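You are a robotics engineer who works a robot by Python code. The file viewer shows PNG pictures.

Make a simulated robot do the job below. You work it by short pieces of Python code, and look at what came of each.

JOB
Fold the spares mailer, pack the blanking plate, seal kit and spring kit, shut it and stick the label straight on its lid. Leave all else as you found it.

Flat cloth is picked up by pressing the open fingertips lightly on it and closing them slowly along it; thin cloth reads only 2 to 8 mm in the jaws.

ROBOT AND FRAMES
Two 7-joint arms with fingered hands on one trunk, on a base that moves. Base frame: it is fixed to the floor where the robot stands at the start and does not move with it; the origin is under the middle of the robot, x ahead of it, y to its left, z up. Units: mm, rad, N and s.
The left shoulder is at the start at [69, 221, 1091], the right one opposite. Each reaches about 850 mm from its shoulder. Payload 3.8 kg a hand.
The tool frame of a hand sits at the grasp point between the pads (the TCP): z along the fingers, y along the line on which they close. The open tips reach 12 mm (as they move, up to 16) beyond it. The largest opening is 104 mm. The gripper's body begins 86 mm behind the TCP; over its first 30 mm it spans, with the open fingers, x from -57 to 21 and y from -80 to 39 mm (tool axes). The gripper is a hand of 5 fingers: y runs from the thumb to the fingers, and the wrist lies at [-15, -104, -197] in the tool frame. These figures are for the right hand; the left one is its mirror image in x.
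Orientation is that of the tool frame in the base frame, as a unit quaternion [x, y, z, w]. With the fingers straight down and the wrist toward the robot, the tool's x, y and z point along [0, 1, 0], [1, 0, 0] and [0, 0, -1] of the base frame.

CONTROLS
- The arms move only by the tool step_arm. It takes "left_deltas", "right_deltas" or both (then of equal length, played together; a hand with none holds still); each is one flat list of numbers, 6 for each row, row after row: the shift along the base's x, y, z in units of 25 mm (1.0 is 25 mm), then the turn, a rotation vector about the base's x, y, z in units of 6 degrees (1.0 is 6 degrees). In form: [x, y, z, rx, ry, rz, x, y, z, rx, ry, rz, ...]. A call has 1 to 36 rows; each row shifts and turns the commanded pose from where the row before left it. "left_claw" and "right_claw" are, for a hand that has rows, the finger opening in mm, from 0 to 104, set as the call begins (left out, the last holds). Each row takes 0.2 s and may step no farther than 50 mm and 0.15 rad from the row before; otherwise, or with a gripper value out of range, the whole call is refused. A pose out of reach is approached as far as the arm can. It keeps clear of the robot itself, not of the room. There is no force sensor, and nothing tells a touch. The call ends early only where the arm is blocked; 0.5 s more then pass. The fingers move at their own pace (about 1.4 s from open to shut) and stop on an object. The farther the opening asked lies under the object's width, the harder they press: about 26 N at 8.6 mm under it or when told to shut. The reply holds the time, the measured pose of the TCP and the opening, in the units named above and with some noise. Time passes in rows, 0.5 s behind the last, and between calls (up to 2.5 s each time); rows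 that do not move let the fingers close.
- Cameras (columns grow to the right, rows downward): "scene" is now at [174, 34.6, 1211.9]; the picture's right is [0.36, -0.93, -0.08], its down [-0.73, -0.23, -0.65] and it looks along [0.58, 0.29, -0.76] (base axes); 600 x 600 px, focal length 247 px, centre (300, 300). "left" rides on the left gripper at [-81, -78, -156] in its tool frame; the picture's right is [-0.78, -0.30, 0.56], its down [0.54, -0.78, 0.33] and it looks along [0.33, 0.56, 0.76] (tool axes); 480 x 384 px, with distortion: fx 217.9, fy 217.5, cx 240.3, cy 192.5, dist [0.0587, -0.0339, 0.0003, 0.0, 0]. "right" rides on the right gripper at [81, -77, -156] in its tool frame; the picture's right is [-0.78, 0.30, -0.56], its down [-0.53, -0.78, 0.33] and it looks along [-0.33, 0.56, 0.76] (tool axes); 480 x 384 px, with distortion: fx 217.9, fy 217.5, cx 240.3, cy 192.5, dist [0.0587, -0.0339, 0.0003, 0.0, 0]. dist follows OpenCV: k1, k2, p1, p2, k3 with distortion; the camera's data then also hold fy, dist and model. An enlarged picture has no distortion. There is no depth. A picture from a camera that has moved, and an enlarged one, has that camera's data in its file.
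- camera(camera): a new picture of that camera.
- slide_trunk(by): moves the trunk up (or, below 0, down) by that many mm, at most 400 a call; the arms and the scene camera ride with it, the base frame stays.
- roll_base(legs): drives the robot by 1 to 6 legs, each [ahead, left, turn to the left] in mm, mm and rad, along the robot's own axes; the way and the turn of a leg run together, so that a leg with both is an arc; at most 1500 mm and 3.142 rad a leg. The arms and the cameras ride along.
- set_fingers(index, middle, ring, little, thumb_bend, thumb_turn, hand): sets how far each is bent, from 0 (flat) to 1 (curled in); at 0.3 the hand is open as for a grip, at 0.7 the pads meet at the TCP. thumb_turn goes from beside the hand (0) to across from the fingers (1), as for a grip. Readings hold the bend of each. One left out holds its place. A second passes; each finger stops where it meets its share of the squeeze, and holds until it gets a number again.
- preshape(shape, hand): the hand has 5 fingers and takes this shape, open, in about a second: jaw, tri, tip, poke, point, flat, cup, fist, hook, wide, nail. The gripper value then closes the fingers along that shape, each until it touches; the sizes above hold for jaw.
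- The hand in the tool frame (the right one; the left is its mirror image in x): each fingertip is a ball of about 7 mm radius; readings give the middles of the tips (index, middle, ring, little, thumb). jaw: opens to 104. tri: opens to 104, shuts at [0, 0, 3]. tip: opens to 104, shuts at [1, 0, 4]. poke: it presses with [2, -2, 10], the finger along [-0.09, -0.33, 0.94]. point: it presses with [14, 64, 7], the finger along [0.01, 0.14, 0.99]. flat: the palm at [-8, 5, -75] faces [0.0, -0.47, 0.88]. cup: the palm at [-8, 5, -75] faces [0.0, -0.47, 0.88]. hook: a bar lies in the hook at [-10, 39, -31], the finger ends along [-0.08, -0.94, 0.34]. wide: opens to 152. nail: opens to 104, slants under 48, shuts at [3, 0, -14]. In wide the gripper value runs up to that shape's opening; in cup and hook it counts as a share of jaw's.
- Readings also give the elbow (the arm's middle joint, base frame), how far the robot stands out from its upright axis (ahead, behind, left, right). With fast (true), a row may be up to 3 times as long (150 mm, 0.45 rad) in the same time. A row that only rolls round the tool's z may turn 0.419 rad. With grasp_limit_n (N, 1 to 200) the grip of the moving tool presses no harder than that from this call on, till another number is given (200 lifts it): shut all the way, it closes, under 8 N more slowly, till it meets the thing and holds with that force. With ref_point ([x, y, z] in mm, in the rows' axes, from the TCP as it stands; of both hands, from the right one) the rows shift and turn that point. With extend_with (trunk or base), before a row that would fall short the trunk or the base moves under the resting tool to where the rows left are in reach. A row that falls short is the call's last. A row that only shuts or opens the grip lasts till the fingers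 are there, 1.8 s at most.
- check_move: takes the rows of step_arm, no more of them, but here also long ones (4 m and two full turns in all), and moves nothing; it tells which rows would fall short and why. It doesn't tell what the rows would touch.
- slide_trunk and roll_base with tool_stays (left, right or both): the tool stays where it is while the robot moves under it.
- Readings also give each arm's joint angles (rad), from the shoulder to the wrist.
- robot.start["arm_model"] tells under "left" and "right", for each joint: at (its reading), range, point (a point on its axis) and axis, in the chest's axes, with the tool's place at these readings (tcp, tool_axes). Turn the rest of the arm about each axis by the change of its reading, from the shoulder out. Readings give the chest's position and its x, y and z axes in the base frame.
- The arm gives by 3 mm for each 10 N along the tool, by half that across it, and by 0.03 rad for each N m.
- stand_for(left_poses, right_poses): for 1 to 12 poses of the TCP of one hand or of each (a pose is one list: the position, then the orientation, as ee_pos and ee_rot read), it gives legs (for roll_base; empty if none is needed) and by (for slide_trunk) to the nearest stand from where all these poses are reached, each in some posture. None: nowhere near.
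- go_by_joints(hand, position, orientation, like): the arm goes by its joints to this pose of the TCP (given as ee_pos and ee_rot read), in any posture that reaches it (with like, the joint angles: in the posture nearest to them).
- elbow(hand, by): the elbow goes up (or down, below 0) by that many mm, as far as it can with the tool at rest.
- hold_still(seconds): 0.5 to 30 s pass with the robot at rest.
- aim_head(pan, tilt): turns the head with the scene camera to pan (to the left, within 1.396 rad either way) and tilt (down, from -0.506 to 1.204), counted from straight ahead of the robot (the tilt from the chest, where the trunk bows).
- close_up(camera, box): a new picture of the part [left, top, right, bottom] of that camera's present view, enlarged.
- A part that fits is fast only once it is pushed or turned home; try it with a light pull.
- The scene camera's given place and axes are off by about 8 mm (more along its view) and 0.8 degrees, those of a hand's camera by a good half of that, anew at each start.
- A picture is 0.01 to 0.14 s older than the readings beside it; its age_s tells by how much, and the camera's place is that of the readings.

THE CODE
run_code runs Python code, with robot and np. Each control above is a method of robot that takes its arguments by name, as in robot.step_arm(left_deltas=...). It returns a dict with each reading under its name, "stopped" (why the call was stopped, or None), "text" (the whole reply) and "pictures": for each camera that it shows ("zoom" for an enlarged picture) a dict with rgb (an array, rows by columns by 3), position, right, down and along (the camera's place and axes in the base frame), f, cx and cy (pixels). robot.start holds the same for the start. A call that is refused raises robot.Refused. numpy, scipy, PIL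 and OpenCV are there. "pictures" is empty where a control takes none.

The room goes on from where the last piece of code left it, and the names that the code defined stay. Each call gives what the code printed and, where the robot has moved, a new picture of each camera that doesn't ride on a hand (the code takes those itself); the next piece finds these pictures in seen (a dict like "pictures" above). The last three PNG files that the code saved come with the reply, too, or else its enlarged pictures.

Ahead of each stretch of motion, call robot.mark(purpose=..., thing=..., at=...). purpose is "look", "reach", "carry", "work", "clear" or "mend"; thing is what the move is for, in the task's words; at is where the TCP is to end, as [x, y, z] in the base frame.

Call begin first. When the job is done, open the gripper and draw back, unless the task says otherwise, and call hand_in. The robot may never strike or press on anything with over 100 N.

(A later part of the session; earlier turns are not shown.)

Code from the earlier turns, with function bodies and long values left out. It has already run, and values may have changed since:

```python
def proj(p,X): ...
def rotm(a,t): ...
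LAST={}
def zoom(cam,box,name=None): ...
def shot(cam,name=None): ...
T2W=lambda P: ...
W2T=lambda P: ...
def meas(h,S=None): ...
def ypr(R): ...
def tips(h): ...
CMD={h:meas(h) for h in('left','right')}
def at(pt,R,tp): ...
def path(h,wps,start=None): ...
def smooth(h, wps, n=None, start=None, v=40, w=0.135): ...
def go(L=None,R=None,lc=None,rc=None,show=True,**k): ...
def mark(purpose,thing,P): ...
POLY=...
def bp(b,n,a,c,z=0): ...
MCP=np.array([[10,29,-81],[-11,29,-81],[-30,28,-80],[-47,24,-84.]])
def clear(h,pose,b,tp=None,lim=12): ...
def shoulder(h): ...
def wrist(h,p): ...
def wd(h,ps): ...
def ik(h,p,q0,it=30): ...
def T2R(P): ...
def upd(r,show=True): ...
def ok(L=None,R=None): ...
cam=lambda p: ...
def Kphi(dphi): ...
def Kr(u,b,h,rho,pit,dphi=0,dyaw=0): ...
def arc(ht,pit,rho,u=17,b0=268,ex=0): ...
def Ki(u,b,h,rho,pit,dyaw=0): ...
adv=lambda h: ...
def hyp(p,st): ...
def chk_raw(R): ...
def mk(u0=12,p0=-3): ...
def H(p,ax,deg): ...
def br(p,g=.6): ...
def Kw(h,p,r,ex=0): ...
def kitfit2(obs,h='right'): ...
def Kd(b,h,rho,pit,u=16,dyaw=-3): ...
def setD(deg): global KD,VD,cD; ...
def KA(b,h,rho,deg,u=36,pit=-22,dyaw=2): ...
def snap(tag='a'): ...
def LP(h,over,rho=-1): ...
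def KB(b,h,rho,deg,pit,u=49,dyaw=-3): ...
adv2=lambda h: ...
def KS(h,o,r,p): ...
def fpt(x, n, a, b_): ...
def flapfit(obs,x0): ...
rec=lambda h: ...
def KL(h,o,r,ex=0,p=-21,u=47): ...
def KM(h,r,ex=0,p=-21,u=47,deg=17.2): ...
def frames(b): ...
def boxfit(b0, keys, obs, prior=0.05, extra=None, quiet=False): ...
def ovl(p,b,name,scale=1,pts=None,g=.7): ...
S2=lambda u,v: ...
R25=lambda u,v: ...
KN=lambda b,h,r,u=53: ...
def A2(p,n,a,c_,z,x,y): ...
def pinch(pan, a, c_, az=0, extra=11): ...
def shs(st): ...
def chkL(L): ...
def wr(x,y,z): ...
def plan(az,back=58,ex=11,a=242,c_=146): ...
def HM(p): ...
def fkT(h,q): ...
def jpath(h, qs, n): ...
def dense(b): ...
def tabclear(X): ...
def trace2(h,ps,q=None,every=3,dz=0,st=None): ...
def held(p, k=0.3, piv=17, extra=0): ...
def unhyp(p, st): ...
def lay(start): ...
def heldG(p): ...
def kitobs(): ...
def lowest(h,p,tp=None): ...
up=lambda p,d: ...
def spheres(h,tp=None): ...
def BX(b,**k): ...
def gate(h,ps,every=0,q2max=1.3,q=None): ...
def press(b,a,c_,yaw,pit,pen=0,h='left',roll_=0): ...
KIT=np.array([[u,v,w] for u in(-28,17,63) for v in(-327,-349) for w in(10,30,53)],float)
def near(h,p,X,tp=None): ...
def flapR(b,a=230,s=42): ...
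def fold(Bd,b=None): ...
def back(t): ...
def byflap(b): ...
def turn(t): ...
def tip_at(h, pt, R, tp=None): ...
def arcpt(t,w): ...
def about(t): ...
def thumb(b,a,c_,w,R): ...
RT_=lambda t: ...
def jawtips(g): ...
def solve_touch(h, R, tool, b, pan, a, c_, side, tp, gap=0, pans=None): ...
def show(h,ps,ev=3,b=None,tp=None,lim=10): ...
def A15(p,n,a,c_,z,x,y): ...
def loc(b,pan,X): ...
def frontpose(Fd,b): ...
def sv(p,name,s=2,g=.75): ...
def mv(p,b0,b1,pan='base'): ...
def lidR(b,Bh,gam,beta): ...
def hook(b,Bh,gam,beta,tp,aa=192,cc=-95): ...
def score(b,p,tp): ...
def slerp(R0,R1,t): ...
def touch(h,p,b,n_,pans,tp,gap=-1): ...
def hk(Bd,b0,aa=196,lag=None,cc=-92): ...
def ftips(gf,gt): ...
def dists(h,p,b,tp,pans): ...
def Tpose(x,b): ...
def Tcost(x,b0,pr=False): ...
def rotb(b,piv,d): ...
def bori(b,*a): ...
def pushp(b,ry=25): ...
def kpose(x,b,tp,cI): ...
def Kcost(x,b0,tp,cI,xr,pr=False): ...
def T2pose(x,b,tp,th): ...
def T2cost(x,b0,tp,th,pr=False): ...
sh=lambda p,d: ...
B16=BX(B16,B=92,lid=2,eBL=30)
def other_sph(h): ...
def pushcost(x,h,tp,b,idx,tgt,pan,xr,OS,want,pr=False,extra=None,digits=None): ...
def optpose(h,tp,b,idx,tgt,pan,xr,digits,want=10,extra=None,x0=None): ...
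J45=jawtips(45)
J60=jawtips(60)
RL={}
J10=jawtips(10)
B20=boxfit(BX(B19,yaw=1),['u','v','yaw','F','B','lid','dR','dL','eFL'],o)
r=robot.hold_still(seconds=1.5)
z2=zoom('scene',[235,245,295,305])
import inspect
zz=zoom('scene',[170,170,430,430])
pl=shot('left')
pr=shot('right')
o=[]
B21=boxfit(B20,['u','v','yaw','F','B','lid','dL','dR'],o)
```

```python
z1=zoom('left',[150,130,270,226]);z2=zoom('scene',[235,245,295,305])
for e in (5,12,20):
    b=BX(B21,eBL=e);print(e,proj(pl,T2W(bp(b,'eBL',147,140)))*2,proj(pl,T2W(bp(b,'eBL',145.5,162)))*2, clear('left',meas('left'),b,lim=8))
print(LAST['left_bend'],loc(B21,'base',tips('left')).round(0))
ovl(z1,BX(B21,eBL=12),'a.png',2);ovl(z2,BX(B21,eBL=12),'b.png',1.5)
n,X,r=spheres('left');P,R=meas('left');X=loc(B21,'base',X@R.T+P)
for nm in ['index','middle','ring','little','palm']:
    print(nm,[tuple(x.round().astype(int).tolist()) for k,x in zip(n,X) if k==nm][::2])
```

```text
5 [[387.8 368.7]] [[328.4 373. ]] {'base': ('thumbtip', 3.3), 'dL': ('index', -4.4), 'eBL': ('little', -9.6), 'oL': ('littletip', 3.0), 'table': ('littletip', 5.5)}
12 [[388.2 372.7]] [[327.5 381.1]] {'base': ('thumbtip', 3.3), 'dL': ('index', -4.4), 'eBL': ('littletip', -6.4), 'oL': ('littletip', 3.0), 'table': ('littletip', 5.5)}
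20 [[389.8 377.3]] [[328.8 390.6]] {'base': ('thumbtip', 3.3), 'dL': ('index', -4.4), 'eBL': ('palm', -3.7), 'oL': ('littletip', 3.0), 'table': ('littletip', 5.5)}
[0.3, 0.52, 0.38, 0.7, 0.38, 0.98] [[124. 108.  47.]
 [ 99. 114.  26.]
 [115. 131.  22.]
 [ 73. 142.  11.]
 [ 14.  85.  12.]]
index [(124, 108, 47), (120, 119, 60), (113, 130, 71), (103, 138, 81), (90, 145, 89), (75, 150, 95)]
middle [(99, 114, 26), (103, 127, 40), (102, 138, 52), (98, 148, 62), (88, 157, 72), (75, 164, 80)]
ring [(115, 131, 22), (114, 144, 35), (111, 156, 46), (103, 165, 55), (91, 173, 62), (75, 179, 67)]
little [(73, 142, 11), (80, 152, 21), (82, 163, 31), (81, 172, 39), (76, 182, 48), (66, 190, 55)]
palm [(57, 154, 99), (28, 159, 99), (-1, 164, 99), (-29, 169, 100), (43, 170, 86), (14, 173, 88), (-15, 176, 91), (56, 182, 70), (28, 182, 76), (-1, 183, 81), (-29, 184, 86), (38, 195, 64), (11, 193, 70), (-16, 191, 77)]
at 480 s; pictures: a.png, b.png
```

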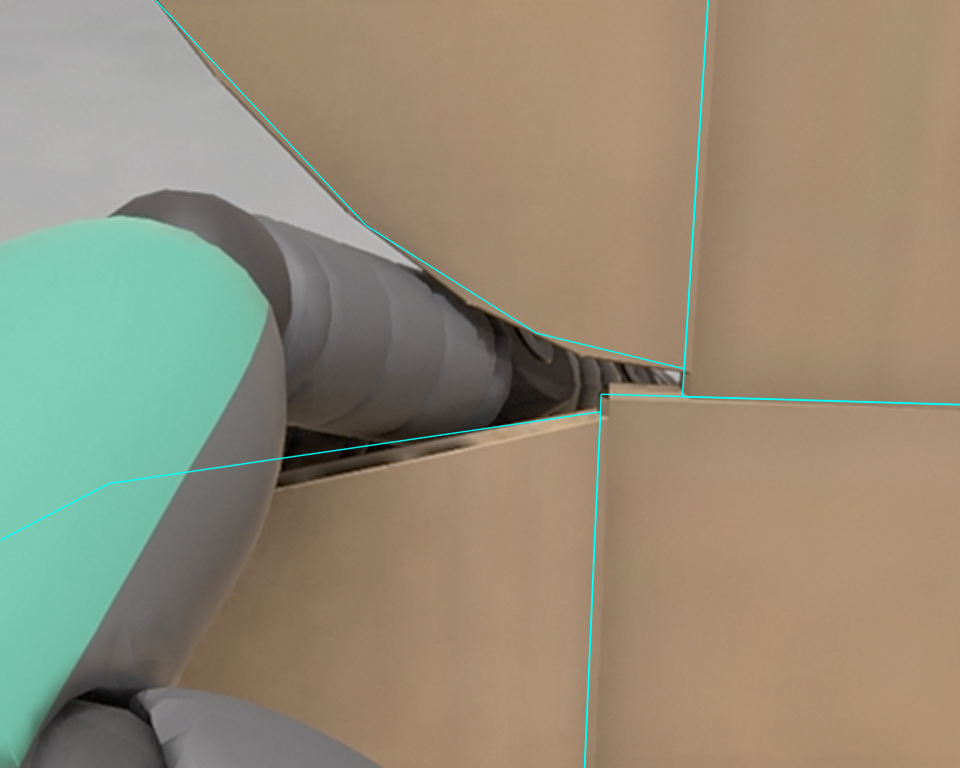

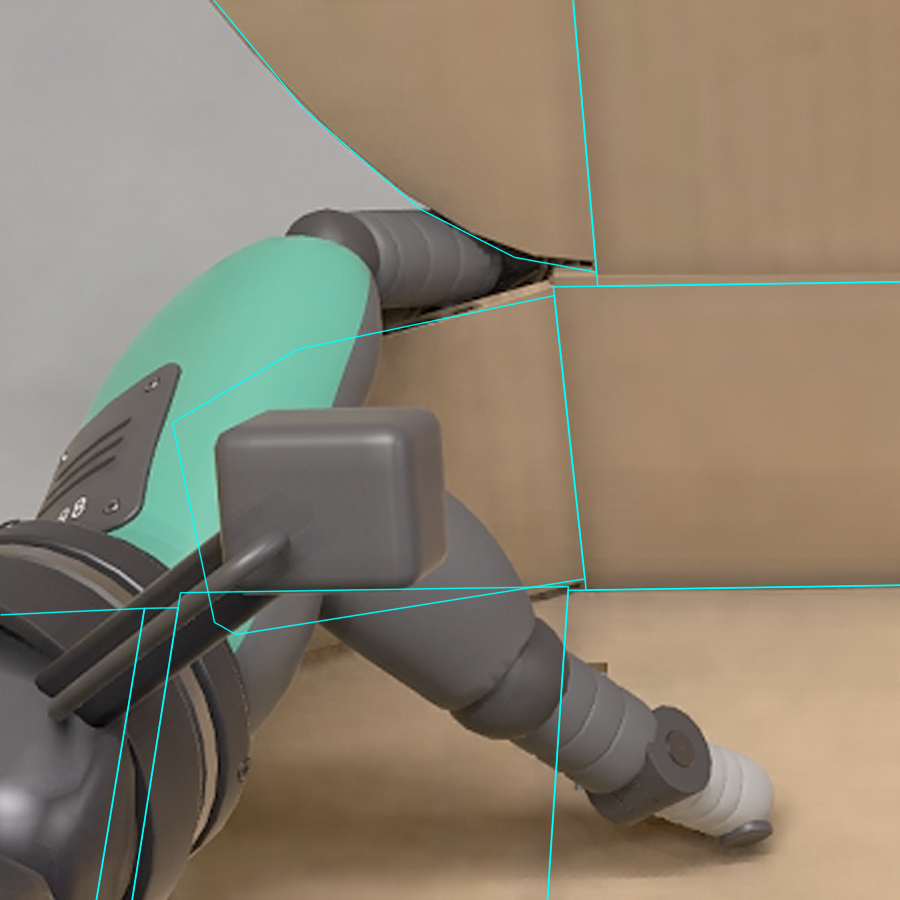

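```python
B21=BX(B21,eBL=25,eFR=66,eBR=76)
for a in [(-62,25,80),(-85,-20,28),(-70,10,60)]:
    R=bori(B21,*a);print(a,'x',R[:,0].round(2),'y',R[:,1].round(2),'z',R[:,2].round(2),'wrist',(R@[-15,-104,-197]).round(),'cam',(R@[86,-85,-167]).round())
print(type(RL),len(RL))
try:
    for k in RL: print(k if not isinstance(RL,dict) else (k,RL[k][0].round(),ypr(RL[k][1])))
except Exception as e: print(e)
print(MCP,J10,J45,J60,sep='\n');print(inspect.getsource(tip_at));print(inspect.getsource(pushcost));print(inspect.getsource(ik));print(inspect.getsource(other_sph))
print(W2T(shoulder('right')),W2T(shoulder('left')))
```

```text
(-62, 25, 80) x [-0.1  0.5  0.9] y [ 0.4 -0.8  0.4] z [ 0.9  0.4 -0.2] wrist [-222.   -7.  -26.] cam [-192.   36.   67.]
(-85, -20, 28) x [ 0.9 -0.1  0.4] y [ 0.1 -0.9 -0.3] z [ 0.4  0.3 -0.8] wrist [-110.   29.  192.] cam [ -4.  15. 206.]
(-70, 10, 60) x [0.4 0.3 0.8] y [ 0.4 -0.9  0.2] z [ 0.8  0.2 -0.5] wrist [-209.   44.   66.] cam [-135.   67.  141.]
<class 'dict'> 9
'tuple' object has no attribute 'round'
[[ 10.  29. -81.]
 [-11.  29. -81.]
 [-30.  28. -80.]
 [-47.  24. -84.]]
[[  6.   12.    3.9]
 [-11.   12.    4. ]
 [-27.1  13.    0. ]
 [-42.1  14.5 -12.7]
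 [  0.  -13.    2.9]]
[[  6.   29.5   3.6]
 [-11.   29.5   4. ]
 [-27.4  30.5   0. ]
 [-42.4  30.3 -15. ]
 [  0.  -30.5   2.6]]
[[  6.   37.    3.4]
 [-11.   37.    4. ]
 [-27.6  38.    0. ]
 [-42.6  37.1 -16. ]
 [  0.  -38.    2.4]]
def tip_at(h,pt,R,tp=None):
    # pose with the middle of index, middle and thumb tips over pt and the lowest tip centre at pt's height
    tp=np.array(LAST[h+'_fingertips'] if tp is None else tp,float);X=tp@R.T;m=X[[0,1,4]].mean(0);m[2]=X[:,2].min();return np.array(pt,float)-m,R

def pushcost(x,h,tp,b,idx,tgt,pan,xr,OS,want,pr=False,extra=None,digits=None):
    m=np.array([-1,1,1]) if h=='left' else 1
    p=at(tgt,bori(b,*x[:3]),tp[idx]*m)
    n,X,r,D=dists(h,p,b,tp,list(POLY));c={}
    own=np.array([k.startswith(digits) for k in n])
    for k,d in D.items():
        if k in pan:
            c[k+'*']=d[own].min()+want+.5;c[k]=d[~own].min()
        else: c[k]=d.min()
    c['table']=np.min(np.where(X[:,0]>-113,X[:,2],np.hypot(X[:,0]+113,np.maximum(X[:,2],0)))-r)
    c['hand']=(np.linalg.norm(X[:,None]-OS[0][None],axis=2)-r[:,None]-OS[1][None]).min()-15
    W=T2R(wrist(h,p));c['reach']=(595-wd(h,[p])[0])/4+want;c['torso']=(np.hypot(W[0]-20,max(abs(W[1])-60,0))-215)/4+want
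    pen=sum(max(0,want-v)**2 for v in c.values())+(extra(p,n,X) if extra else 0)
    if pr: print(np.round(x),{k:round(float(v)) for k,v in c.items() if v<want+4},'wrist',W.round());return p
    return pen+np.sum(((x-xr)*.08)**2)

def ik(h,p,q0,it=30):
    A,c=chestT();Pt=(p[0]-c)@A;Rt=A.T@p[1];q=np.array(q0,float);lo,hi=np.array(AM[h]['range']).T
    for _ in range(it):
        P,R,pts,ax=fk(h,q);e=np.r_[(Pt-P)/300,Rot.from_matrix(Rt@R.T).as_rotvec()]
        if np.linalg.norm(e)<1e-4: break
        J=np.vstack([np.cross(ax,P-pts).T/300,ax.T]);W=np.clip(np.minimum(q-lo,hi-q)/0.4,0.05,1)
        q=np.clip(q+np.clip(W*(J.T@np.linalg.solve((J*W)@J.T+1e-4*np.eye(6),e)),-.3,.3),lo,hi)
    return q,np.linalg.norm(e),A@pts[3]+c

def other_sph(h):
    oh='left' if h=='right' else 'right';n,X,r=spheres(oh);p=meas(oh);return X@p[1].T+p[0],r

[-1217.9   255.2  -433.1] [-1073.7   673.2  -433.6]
at 480 s; pictures: none, as the robot has not moved
```

```python
for k,v in RL.items():
    p,x=v[0],v[1]
    try:
        print(k,'TCP',loc(B16,'base',p[0]).round(),np.round(x),'tips',loc(B16,'base',J60@p[1].T+p[0]).round().astype(int).tolist())
    except Exception as e: print(k,v,e)
print(shoulder('right'),shoulder('left'),B16)
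```

```text
(0, 0, 0) TCP [[ -46. -259.   15.]] [-63.  38.  83.] tips [[-31, -280, 42], [-28, -290, 29], [-28, -302, 17], [-41, -316, 6], [-58, -231, -9]]
(14, 0, 0) TCP [[ -34. -263.   36.]] [-59.  25.  85.] tips [[-14, -288, 56], [-12, -294, 41], [-12, -304, 27], [-24, -317, 14], [-50, -233, 20]]
(30, 0, 0) TCP [[ -29. -261.   64.]] [-65.  15.  55.] tips [[-8, -290, 76], [-15, -297, 62], [-25, -306, 52], [-45, -315, 48], [-42, -227, 53]]
(50, 0, 0) TCP [[ -17. -238.   93.]] [-58.   2.  37.] tips [[9, -266, 95], [-3, -273, 84], [-15, -282, 77], [-34, -293, 81], [-36, -205, 90]]
(70, 0, 0) TCP [[ -13. -203.  110.]] [-58. -11.  49.] tips [[12, -230, 104], [1, -234, 91], [-11, -240, 82], [-30, -251, 81], [-32, -170, 115]]
(90, 0, 0) TCP [[ -20. -164.  123.]] [-72. -10.  35.] tips [[-2, -196, 118], [-15, -199, 108], [-30, -204, 101], [-51, -211, 106], [-30, -128, 128]]
(91, 30, 0) TCP [[ -21. -134.  121.]] [-78. -12.  32.] tips [[-7, -168, 113], [-21, -169, 104], [-37, -172, 98], [-58, -177, 104], [-28, -97, 127]]
(91, 60, 0) TCP [[ -22. -111.  100.]] [-82. -18.  30.] tips [[-10, -145, 88], [-25, -144, 80], [-41, -146, 75], [-62, -150, 81], [-26, -74, 109]]
(91, 90, 0) TCP [[ -23. -102.   73.]] [-85. -19.  27.] tips [[-13, -136, 61], [-28, -134, 53], [-45, -135, 49], [-65, -139, 56], [-25, -65, 83]]
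[-569.7 -189.9  416.4] [-568.8  252.3  415.9] {'u': np.float64(-75.68544361435369), 'v': np.float64(-0.2262945284091945), 'yaw': np.float64(3.246840740234041), 'tilt': 0, 'F': np.float64(77.40924540734805), 'B': 92, 'lid': 2, 'tuck': np.float64(7.263785515685676e-19), 'dL': np.float64(0.528306297656859), 'dR': np.float64(25.70419904443105), 'eFL': np.float64(-6.283131007775121), 'eFR': np.float64(-6.2231542758507326), 'eBL': 30, 'eBR': np.float64(0.8498582377611464), 'oL': 0, 'oR': 0.0, 'sL': 0.0, 'sR': 0.0, 'iL': 0.0, 'iR': 0.0, 'w': 1.35, 'roll': 0}
at 480 s; pictures: none, as the robot has not moved
```

```python
tp=np.array(LAST['right_fingertips']);print(tp.round(),LAST['right_bend'])
b0=B21;b1=BX(B21,dR=0,B=80,lid=-7)
for ang in [(-10,50,20),(-20,50,35),(-30,50,45),(0,55,0)]:
    R=bori(B21,*ang);print(ang,'z',R[:,2].round(2))
    for b in(b0,b1):
        n_=frames(b)['dR'][:3,2];p=at(bp(b,'dR',232,-152,8.5),R,tp[1])
        print('  ',p[0].round(),clear('right',p,b,tp,25),'tips',loc(b,'dR',tp@R.T+p[0]).round().astype(int).tolist(),wd('right',[p]),T2R(wrist('right',p)).round())
```

```text
[[  6.  12.   3.]
 [-11.  12.   4.]
 [-28.  13.   1.]
 [-42.  15. -12.]
 [  1. -14.   3.]] [0.66, 0.66, 0.66, 0.66, 0.66, 1.0]
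(-10, 50, 20) z [ 0.8  0.2 -0.6]
   [ -10. -136.  156.] {'dR': ('ring', -8.6)} tips [[235, -140, 19], [232, -152, 8], [230, -167, 0], [236, -186, -1], [212, -148, 29]] [411.] [ 364. -215. 1041.]
   [  30. -145.  150.] {'lid': ('indextip', 22.8), 'dR': ('ringtip', -0.0)} tips [[234, -136, 12], [232, -152, 8], [230, -170, 8], [235, -186, 17], [210, -138, 21]] [449.] [ 405. -224. 1036.]
(-20, 50, 35) z [ 0.8  0.3 -0.5]
   [ -11. -136.  157.] {'dR': ('ringtip', -8.1)} tips [[237, -141, 19], [232, -152, 8], [227, -167, 0], [230, -185, -3], [214, -146, 30]] [420.] [ 365. -225. 1025.]
   [  30. -145.  152.] {'lid': ('indextip', 24.0), 'dR': ('ringtip', -1.4)} tips [[236, -137, 13], [232, -152, 8], [227, -169, 7], [229, -187, 14], [212, -136, 21]] [457.] [ 406. -234. 1020.]
(-30, 50, 45) z [ 0.8  0.4 -0.5]
   [ -10. -135.  158.] {'dR': ('ringtip', -8.5)} tips [[239, -141, 19], [232, -152, 8], [226, -166, 0], [226, -185, -2], [215, -143, 30]] [427.] [ 363. -217. 1010.]
   [  31. -144.  152.] {'lid': ('indextip', 24.5), 'dR': ('ringtip', -1.5)} tips [[238, -138, 13], [232, -152, 8], [226, -168, 7], [225, -186, 14], [213, -134, 20]] [464.] [ 403. -225. 1005.]
(0, 55, 0) z [ 0.8  0.  -0.6]
   [  -9. -136.  153.] {'dR': ('ringtip', -6.2)} tips [[232, -138, 17], [232, -152, 8], [233, -168, 2], [242, -186, 4], [209, -148, 25]] [415.] [ 360. -186. 1030.]
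   [  32. -145.  147.] {'lid': ('indextip', 21.4), 'dR': ('middletip', 0.0)} tips [[231, -136, 10], [232, -152, 8], [233, -169, 11], [240, -183, 23], [207, -141, 18]] [451.] [ 401. -195. 1024.]
at 480 s; pictures: none, as the robot has not moved
```

```python
R=bori(B21,-10,50,20)
p1=at(bp(b1,'dR',232,-150,8.5),R,tp[1]);p0=(p1[0]+[-62,6,6],R)
c0=CMD['right'];m0=meas('right')
wp=[(m0[0]+[0,-2,45],c0[1]),(m0[0]+[5,0,105],slerp(c0[1],R,.45)),p0]
ps=smooth('right',wp)+path('right',[(p1[0],R,7)],p0)
q,bad=gate('right',ps,4)
for p in ps: print(p[0].round(),clear('right',p,B21,tp,6),near('right',p,KIT,tp))
ok(None,ps)
```

```text
0 [  31.   61.  -42.  183.   53. -113.   29.] elbow [-478. -348.  187.] wd [425.]
   4 [  6.  62. -24. 209.  31. -84.  48.] elbow [-535. -354.  175.] wd [364.]
   8 [ -4.  24. -15. 197. -13. -32.  57.] elbow [-563. -256.  130.] wd [393.]
   12 [  8.  25. -17. 184. -10. -30.  57.] elbow [-529. -256.  133.] wd [424.]
   15 [ 16.  25. -19. 173.  -9. -27.  57.] elbow [-504. -256.  138.] wd [448.]
right end q [ 16.  25. -19. 173.  -9. -27.  57.] bad []
[ -81. -162.   46.] {'eBR': ('index', 1.6), 'eFR': ('indextip', 2.5)} ('little', 122.9)
[ -79. -162.   73.] {'eFR': ('thumbtip', 5.0)} ('littletip', 125.9)
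[ -77. -162.   93.] {} ('littletip', 131.9)
[ -76. -161.  110.] {} ('littletip', 139.0)
[ -74. -160.  123.] {} ('littletip', 145.6)
[ -69. -157.  134.] {} ('littletip', 152.7)
[ -59. -152.  144.] {} ('littletip', 160.6)
[ -46. -145.  151.] {} ('littletip', 168.7)
[ -32. -137.  156.] {} ('littletip', 176.6)
[ -23. -138.  156.] {'dR': ('ringtip', 1.8)} ('littletip', 175.7)
[ -14. -139.  155.] {'dR': ('ring', -6.8)} ('littletip', 175.2)
[  -5. -140.  154.] {'dR': ('middletip', -6.5)} ('littletip', 173.7)
[   4. -141.  153.] {'dR': ('middle', -8.6)} ('littletip', 171.9)
[  13. -141.  152.] {'dR': ('index', -8.8)} ('littletip', 170.6)
[  21. -142.  151.] {'dR': ('index', -8.9)} ('littletip', 169.6)
[  30. -143.  150.] {'dR': ('thumb', -7.0)} ('littletip', 169.2)
check 16 rows: every row is in reach
right fingertips at the last pose, as now bent (base frame): [[750.0, -153.0, 1005.0], [757.0, -168.0, 1001.0], [762.0, -185.0, 1000.0], [762.0, -203.0, 1005.0], [736.0, -161.0, 984.0]]
at 480 s; pictures: scene
```

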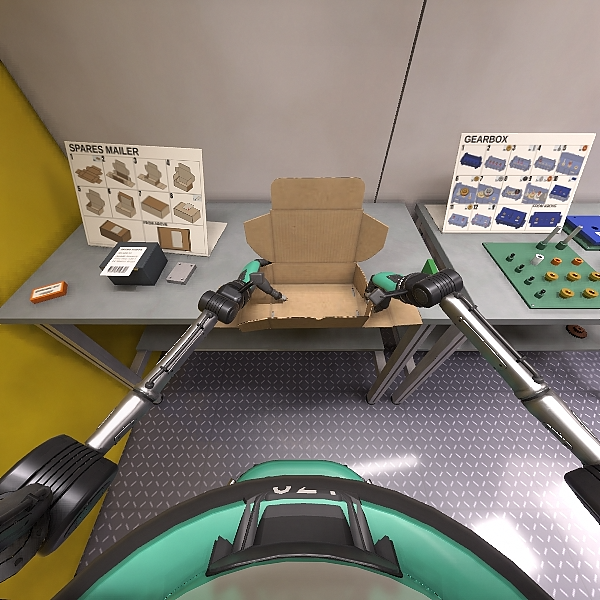

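```python
mark('work','right dust flap of the mailer: push it out of the side wall\'s way',p1[0])
go(None,ps)
zz=zoom('scene',[170,170,430,430]);pl=shot('left');pr=shot('right')
ovl(zz,b1,'a.png',2);sv(pl,'b.png',2);sv(pr,'c.png',2)
```

```text
t 483.5 stopped None
  left [ 2.8 94.6 27.9] [ 16.8  15.1 -45.4] err [ 6.6  0.4 11.8] grip 102.7 elbow [-469.  328.  148.] q [ 29  32 -49 149  24 -41 101]
  right [  32.5 -142.8  146.4] [-9.4 51.3 20.6] err [ 2.2  0.4 -4. ] grip 8.2 elbow [-507. -247.  136.] q [ 15  21 -16 171  -8 -23  52]
at 484 s; pictures: scene, a.png, b.png, c.png
```

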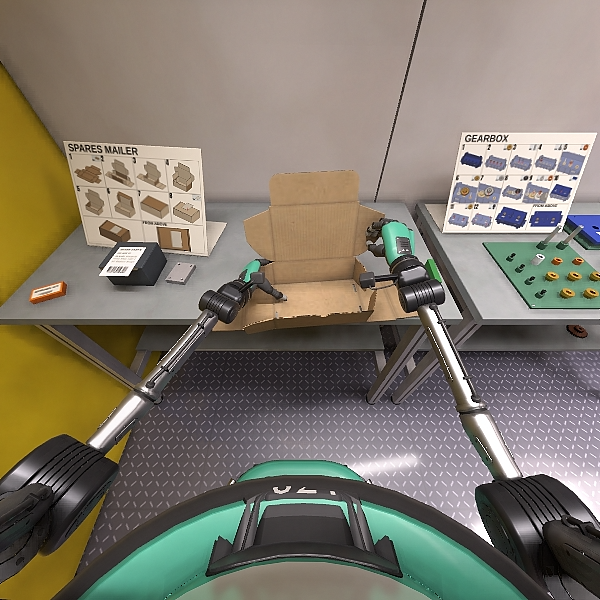

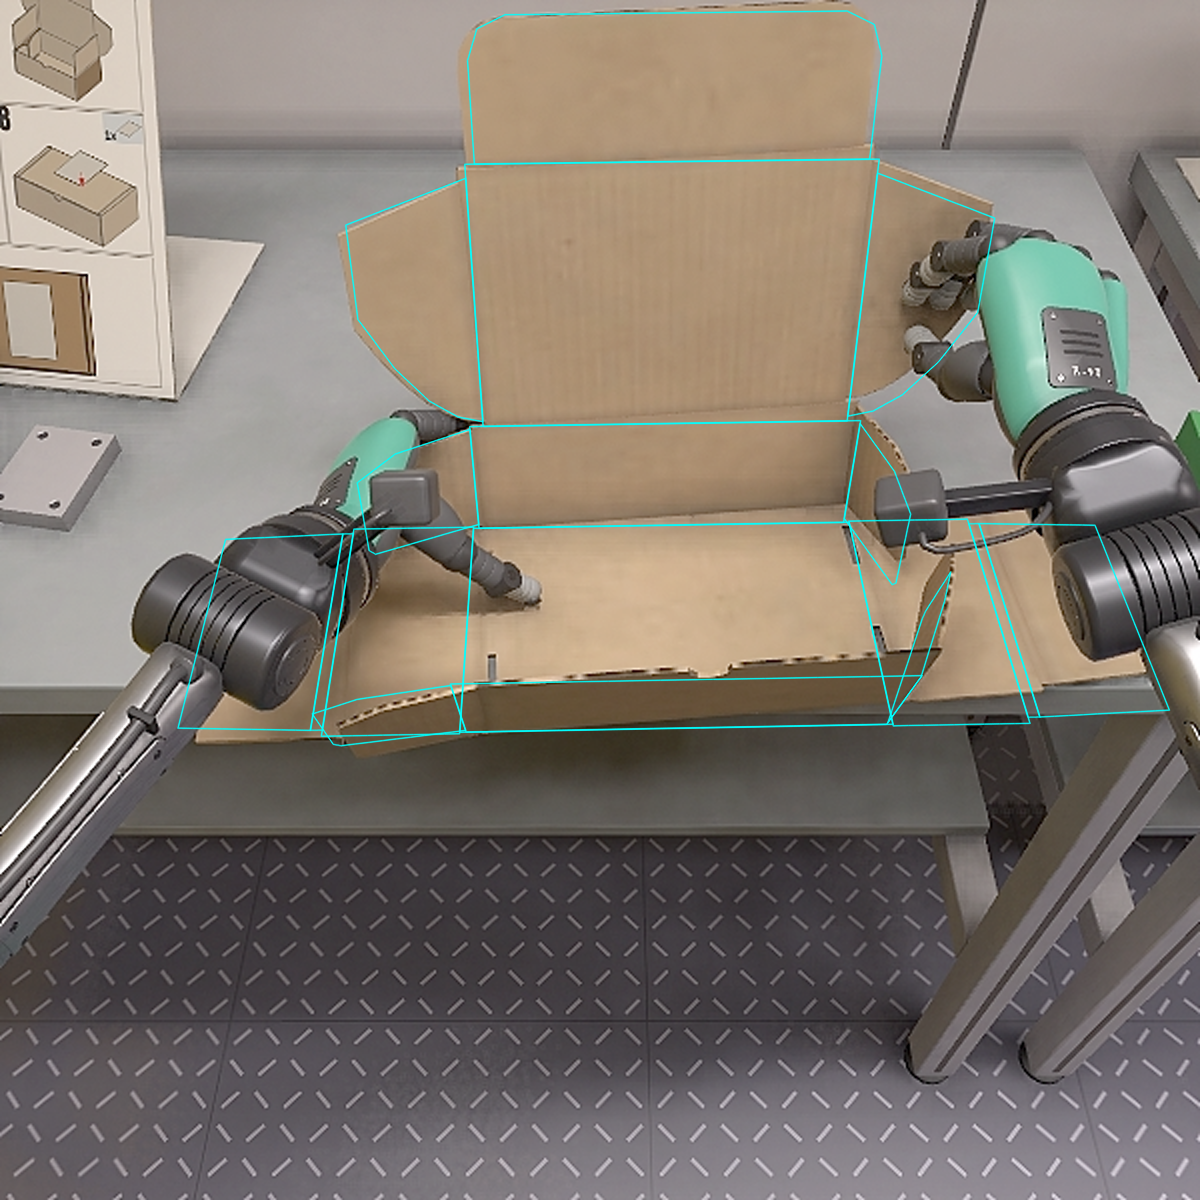

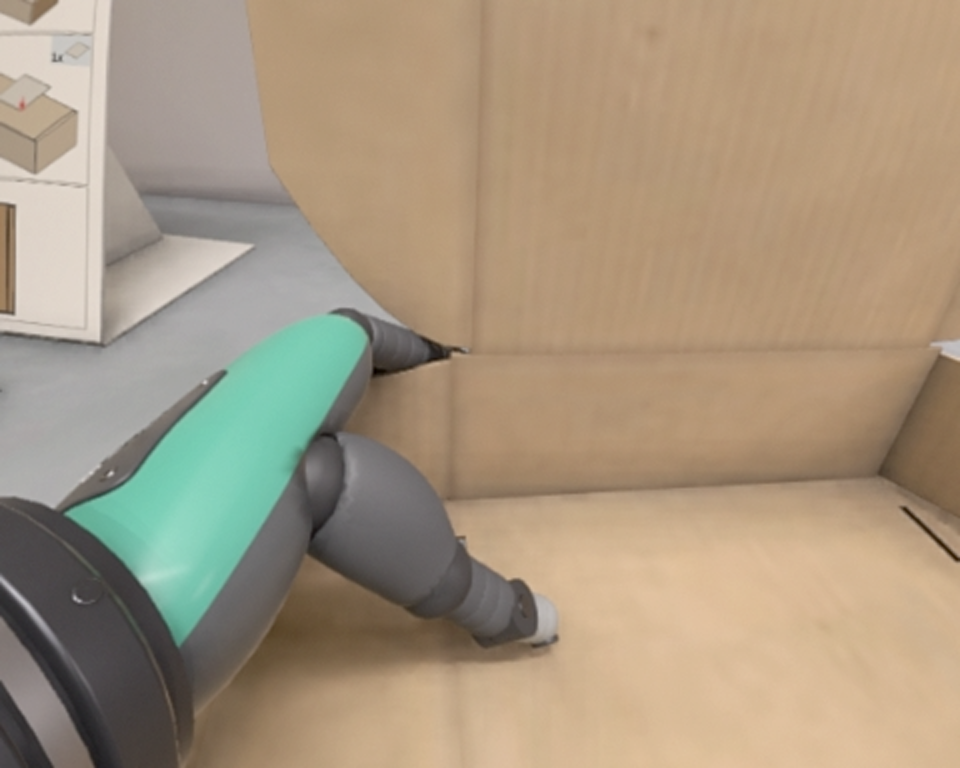

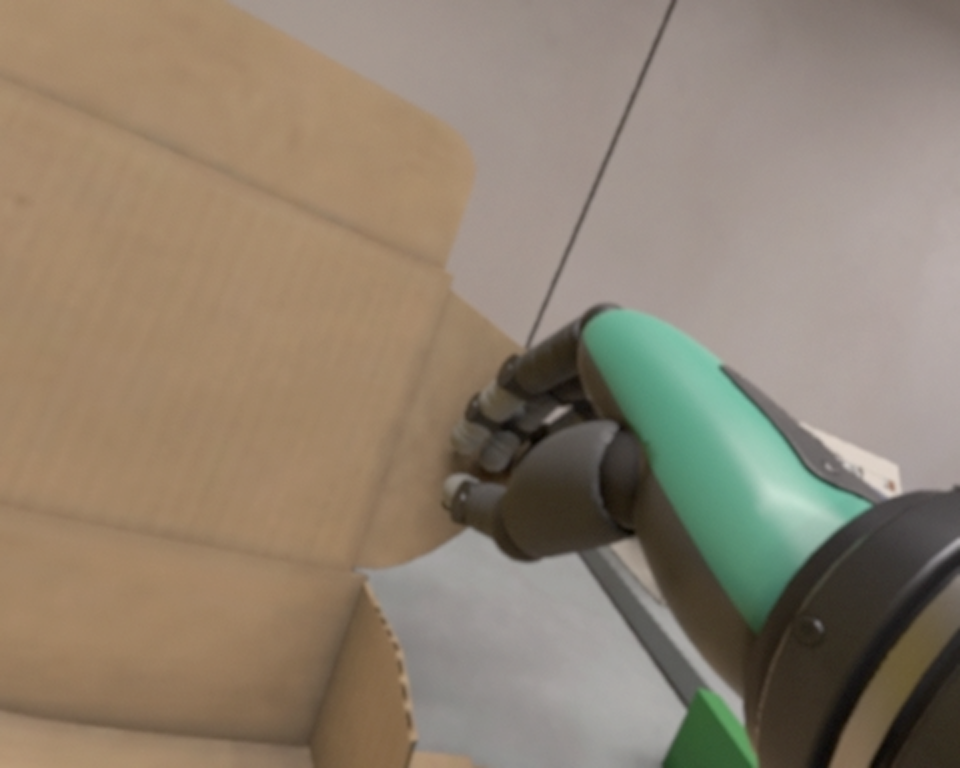

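```python
o=[]
A2(zz,'lid',299,107.5,0,458,167);A2(zz,'lid',299,-107.5,0,871,146)
A2(zz,'dR',268,-173.5,0,992,203);A2(zz,'dL',268,173.5,0,338,235);A2(zz,'dL',216,173.5,0,354,328)
A2(zz,'base',40,-112,1.3,850,545);A2(zz,'base',-40,-112,1.3,880,640);A2(zz,'F',-151,0,0,712,670)
A2(zz,'B',151,-115.5,0,857,400);A2(zz,'base',75,-114,1.3,842,505)
A2(zz,'F',-151,-115.5,0,941,650);A2(zz,'F',-151,115.5,0,472,684);A2(zz,'oR',-77,-194.5,0,1043,688);A2(zz,'iL',-70,273,0,196,742)
A2(pl,'base',75,-114,1.3,880,476);A2(pl,'B',151,115.5,0,452,358);A2(pl,'dL',216,173.5,0,270,165)
A2(pr,'base',75,-114,1.3,310,745);A2(pr,'B',151,-115.5,0,365,573);A2(pr,'lid',299,-107.5,0,452,275)
B22=boxfit(B21,['u','v','yaw','F','B','lid','dL','dR'],o)
for a,c in[(268,-173.5),(216,-173.5),(180,-150)]: print(loc(B22,'base',bp(B22,'dR',a,c)).round(1))
print(loc(B22,'base',tips('left')).round(),bp(B22,'iR',-72,-231).round(1))
ovl(zz,B22,'a.png',2);ovl(pr,B22,'c.png',2)
```

```text
{'u': -55.7, 'v': -12.3, 'yaw': 5.3, 'F': 73.7, 'B': 79.4, 'lid': -2.4, 'dL': 2.7, 'dR': 6.3}
res [0.9 1.1 1.5 0.7 0.6 1.3 2.7 1.2 0.8 1.9 0.3 3.  1.9 1.  8.4 2.1 2.7 4.4 3.7 4.4]
[[ 109.1 -173.1  189.3]]
[[  97.4 -173.1  138.7]]
[[  91.8 -149.7  103. ]]
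[[123. 104.  44.]
 [ 99. 112.  25.]
 [112. 129.  17.]
 [ 71. 140.  11.]
 [ 12.  88.  13.]] [-106.1 -248.9    1.4]
at 484 s; pictures: a.png, c.png
```

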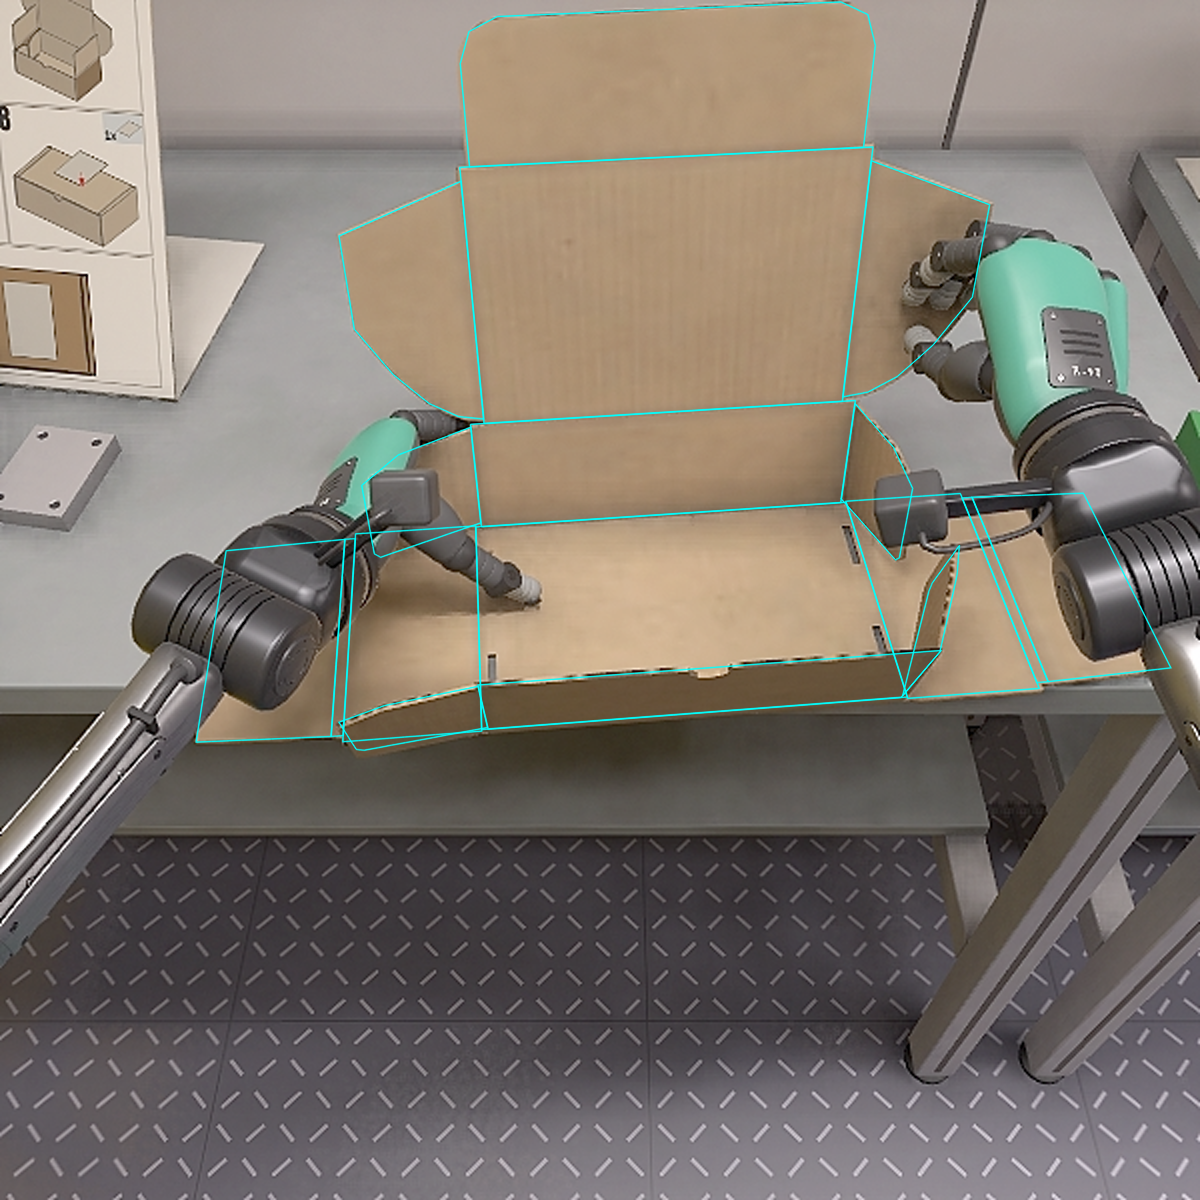

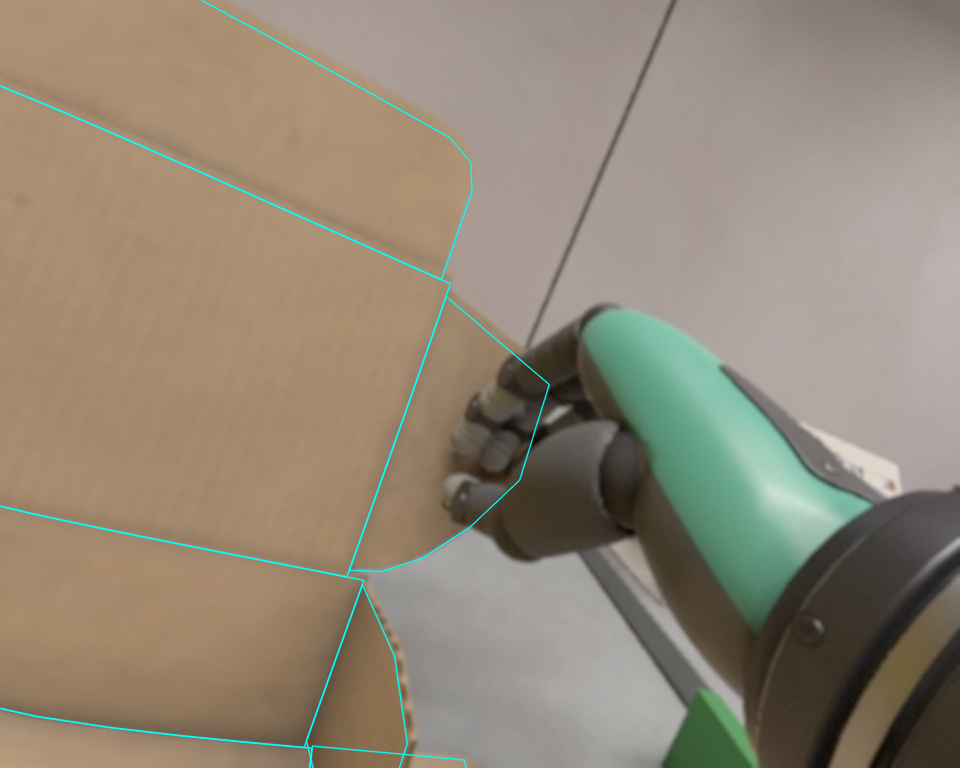

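```python
B22=BX(B22,eFR=64,eBR=74)
TH=tips('left')[4].copy();print(TH)
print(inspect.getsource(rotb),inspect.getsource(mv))
bR=BX(B22,dR=25)
R=bori(B22,3,-8,0)
pa=at(bp(B22,'iR',72+14,-243,9.7),R,tp[1])
print(pa[0],(tp@R.T+pa[0]).round(1),clear('right',pa,bR,tp,25),near('right',pa,KIT,tp))
c0=CMD['right']
wp=[(c0[0]+[-35,-25,-2],c0[1]),(c0[0]+[-35,-85,-45],slerp(c0[1],R,.5)),(pa[0]+[0,0,35],R),pa]
ps1=smooth('right',wp)
DY=-6.9
def rot_about(p,piv,deg):
    M=rotm([0,0,1],np.radians(deg));c=np.array([piv[0],piv[1],0.]);return (M@(p[0]-c)+c,M@p[1])
pb=(pa[0]+[-8,0,0],pa[1])
ps2=[pb]+[rot_about(pb,TH,DY*k/6) for k in range(1,7)]
ls=[CMD['left']]*(len(ps1)+1)+[rot_about(CMD['left'],TH,DY*k/6) for k in range(1,7)]
B23=rotb(bR,TH,DY);print({k:round(float(B23[k]),1) for k in('u','v','yaw')},bp(B23,'iR',-72,-240))
for p in ps1: print(p[0].round(),clear('right',p,bR,tp,15),near('right',p,KIT,tp))
print(clear('right',ps2[-1],B23,tp,15))
q,bad=gate('right',ps1+ps2,4);gate('left',ls[-6:],5);ok(ls,ps1+ps2)
```

```text
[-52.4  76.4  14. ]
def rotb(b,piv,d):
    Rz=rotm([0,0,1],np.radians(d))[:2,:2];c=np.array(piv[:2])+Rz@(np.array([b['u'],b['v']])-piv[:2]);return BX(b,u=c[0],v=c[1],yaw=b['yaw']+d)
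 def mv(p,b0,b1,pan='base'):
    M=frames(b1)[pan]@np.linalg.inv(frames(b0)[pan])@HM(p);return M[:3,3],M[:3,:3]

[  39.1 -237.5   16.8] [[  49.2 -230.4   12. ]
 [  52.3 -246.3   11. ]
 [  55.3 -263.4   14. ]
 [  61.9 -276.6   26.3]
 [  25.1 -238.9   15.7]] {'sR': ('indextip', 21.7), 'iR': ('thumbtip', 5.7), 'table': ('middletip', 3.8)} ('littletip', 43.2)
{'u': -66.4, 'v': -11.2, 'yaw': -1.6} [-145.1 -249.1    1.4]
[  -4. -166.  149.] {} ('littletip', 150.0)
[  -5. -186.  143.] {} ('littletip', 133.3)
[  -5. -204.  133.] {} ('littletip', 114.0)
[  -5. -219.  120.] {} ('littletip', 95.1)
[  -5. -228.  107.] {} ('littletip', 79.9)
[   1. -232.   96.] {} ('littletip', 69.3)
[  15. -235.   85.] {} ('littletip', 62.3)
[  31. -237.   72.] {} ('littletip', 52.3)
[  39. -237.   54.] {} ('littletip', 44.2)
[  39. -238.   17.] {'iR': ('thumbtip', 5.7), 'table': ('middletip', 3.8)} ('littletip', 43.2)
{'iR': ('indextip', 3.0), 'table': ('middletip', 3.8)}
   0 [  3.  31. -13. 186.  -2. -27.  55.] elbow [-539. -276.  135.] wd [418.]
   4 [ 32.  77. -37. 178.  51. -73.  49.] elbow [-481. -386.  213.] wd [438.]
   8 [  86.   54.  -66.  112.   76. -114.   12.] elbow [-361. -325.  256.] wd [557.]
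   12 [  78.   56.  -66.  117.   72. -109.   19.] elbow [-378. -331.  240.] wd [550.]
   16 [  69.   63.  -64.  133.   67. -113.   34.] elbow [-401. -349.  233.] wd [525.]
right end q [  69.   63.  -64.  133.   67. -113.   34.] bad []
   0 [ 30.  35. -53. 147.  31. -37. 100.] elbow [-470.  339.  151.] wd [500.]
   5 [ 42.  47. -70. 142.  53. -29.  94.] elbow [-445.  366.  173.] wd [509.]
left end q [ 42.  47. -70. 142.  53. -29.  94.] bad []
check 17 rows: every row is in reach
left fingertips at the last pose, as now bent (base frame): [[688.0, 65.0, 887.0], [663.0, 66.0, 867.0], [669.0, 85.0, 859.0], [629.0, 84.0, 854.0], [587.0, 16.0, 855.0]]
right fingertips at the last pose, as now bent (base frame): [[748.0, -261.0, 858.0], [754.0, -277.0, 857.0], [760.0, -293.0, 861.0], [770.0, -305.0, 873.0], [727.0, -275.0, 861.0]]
at 484 s; pictures: scene
```

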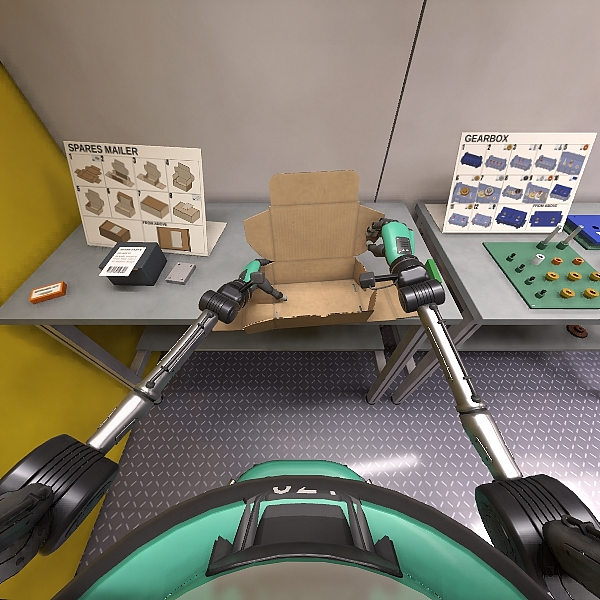

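```python
ps1b=ps1[:-1]+[(pa[0]+[0,0,12],pa[1]),pa]
mark('mend','mailer blank: draw its right side forward again',ps2[-1][0])
go(None,ps1b,show=False);print(tips('right').round(1),meas('right')[0]-CMD['right'][0])
tz=tips('right')[1][2]
if tz>10.8: ps2=[up(p,-(tz-9.8)) for p in ps2]
go(ls[-7:],ps2)
zz=zoom('scene',[170,170,430,430]);pl=shot('left');pr=shot('right')
ovl(zz,B23,'a.png',2);sv(pl,'b.png',2);ovl(pr,B23,'c.png',2);print(tips('right').round(1))
```

```text
[[  50.2 -231.4   10.5]
 [  53.3 -247.3    9.5]
 [  56.6 -265.2   13.8]
 [  62.4 -277.8   24.7]
 [  25.9 -240.    13.4]] [ 0.8 -1.  -1.8]
t 488.1 stopped None
  left [ 2.8 88.4 27.6] [  9.7  14.8 -45.3] err [ 4.8  0.1 11.5] grip 108.2 elbow [-441.  364.  173.] q [ 43  46 -68 143  50 -32  94]
  right [  -5.7 -245.2   12.6] [ 1.3 -6.5  0.1] err [ 1.5  0.  -4.2] grip 9.6 elbow [-405. -349.  231.] q [  66   62  -62  134   65 -110   34]
[[   5.3 -239.4    8. ]
 [   6.5 -255.5    7.1]
 [   7.6 -273.7   11.5]
 [  11.9 -286.8   22.4]
 [ -19.8 -244.9   11.1]]
at 488 s; pictures: scene, a.png, b.png, c.png
```

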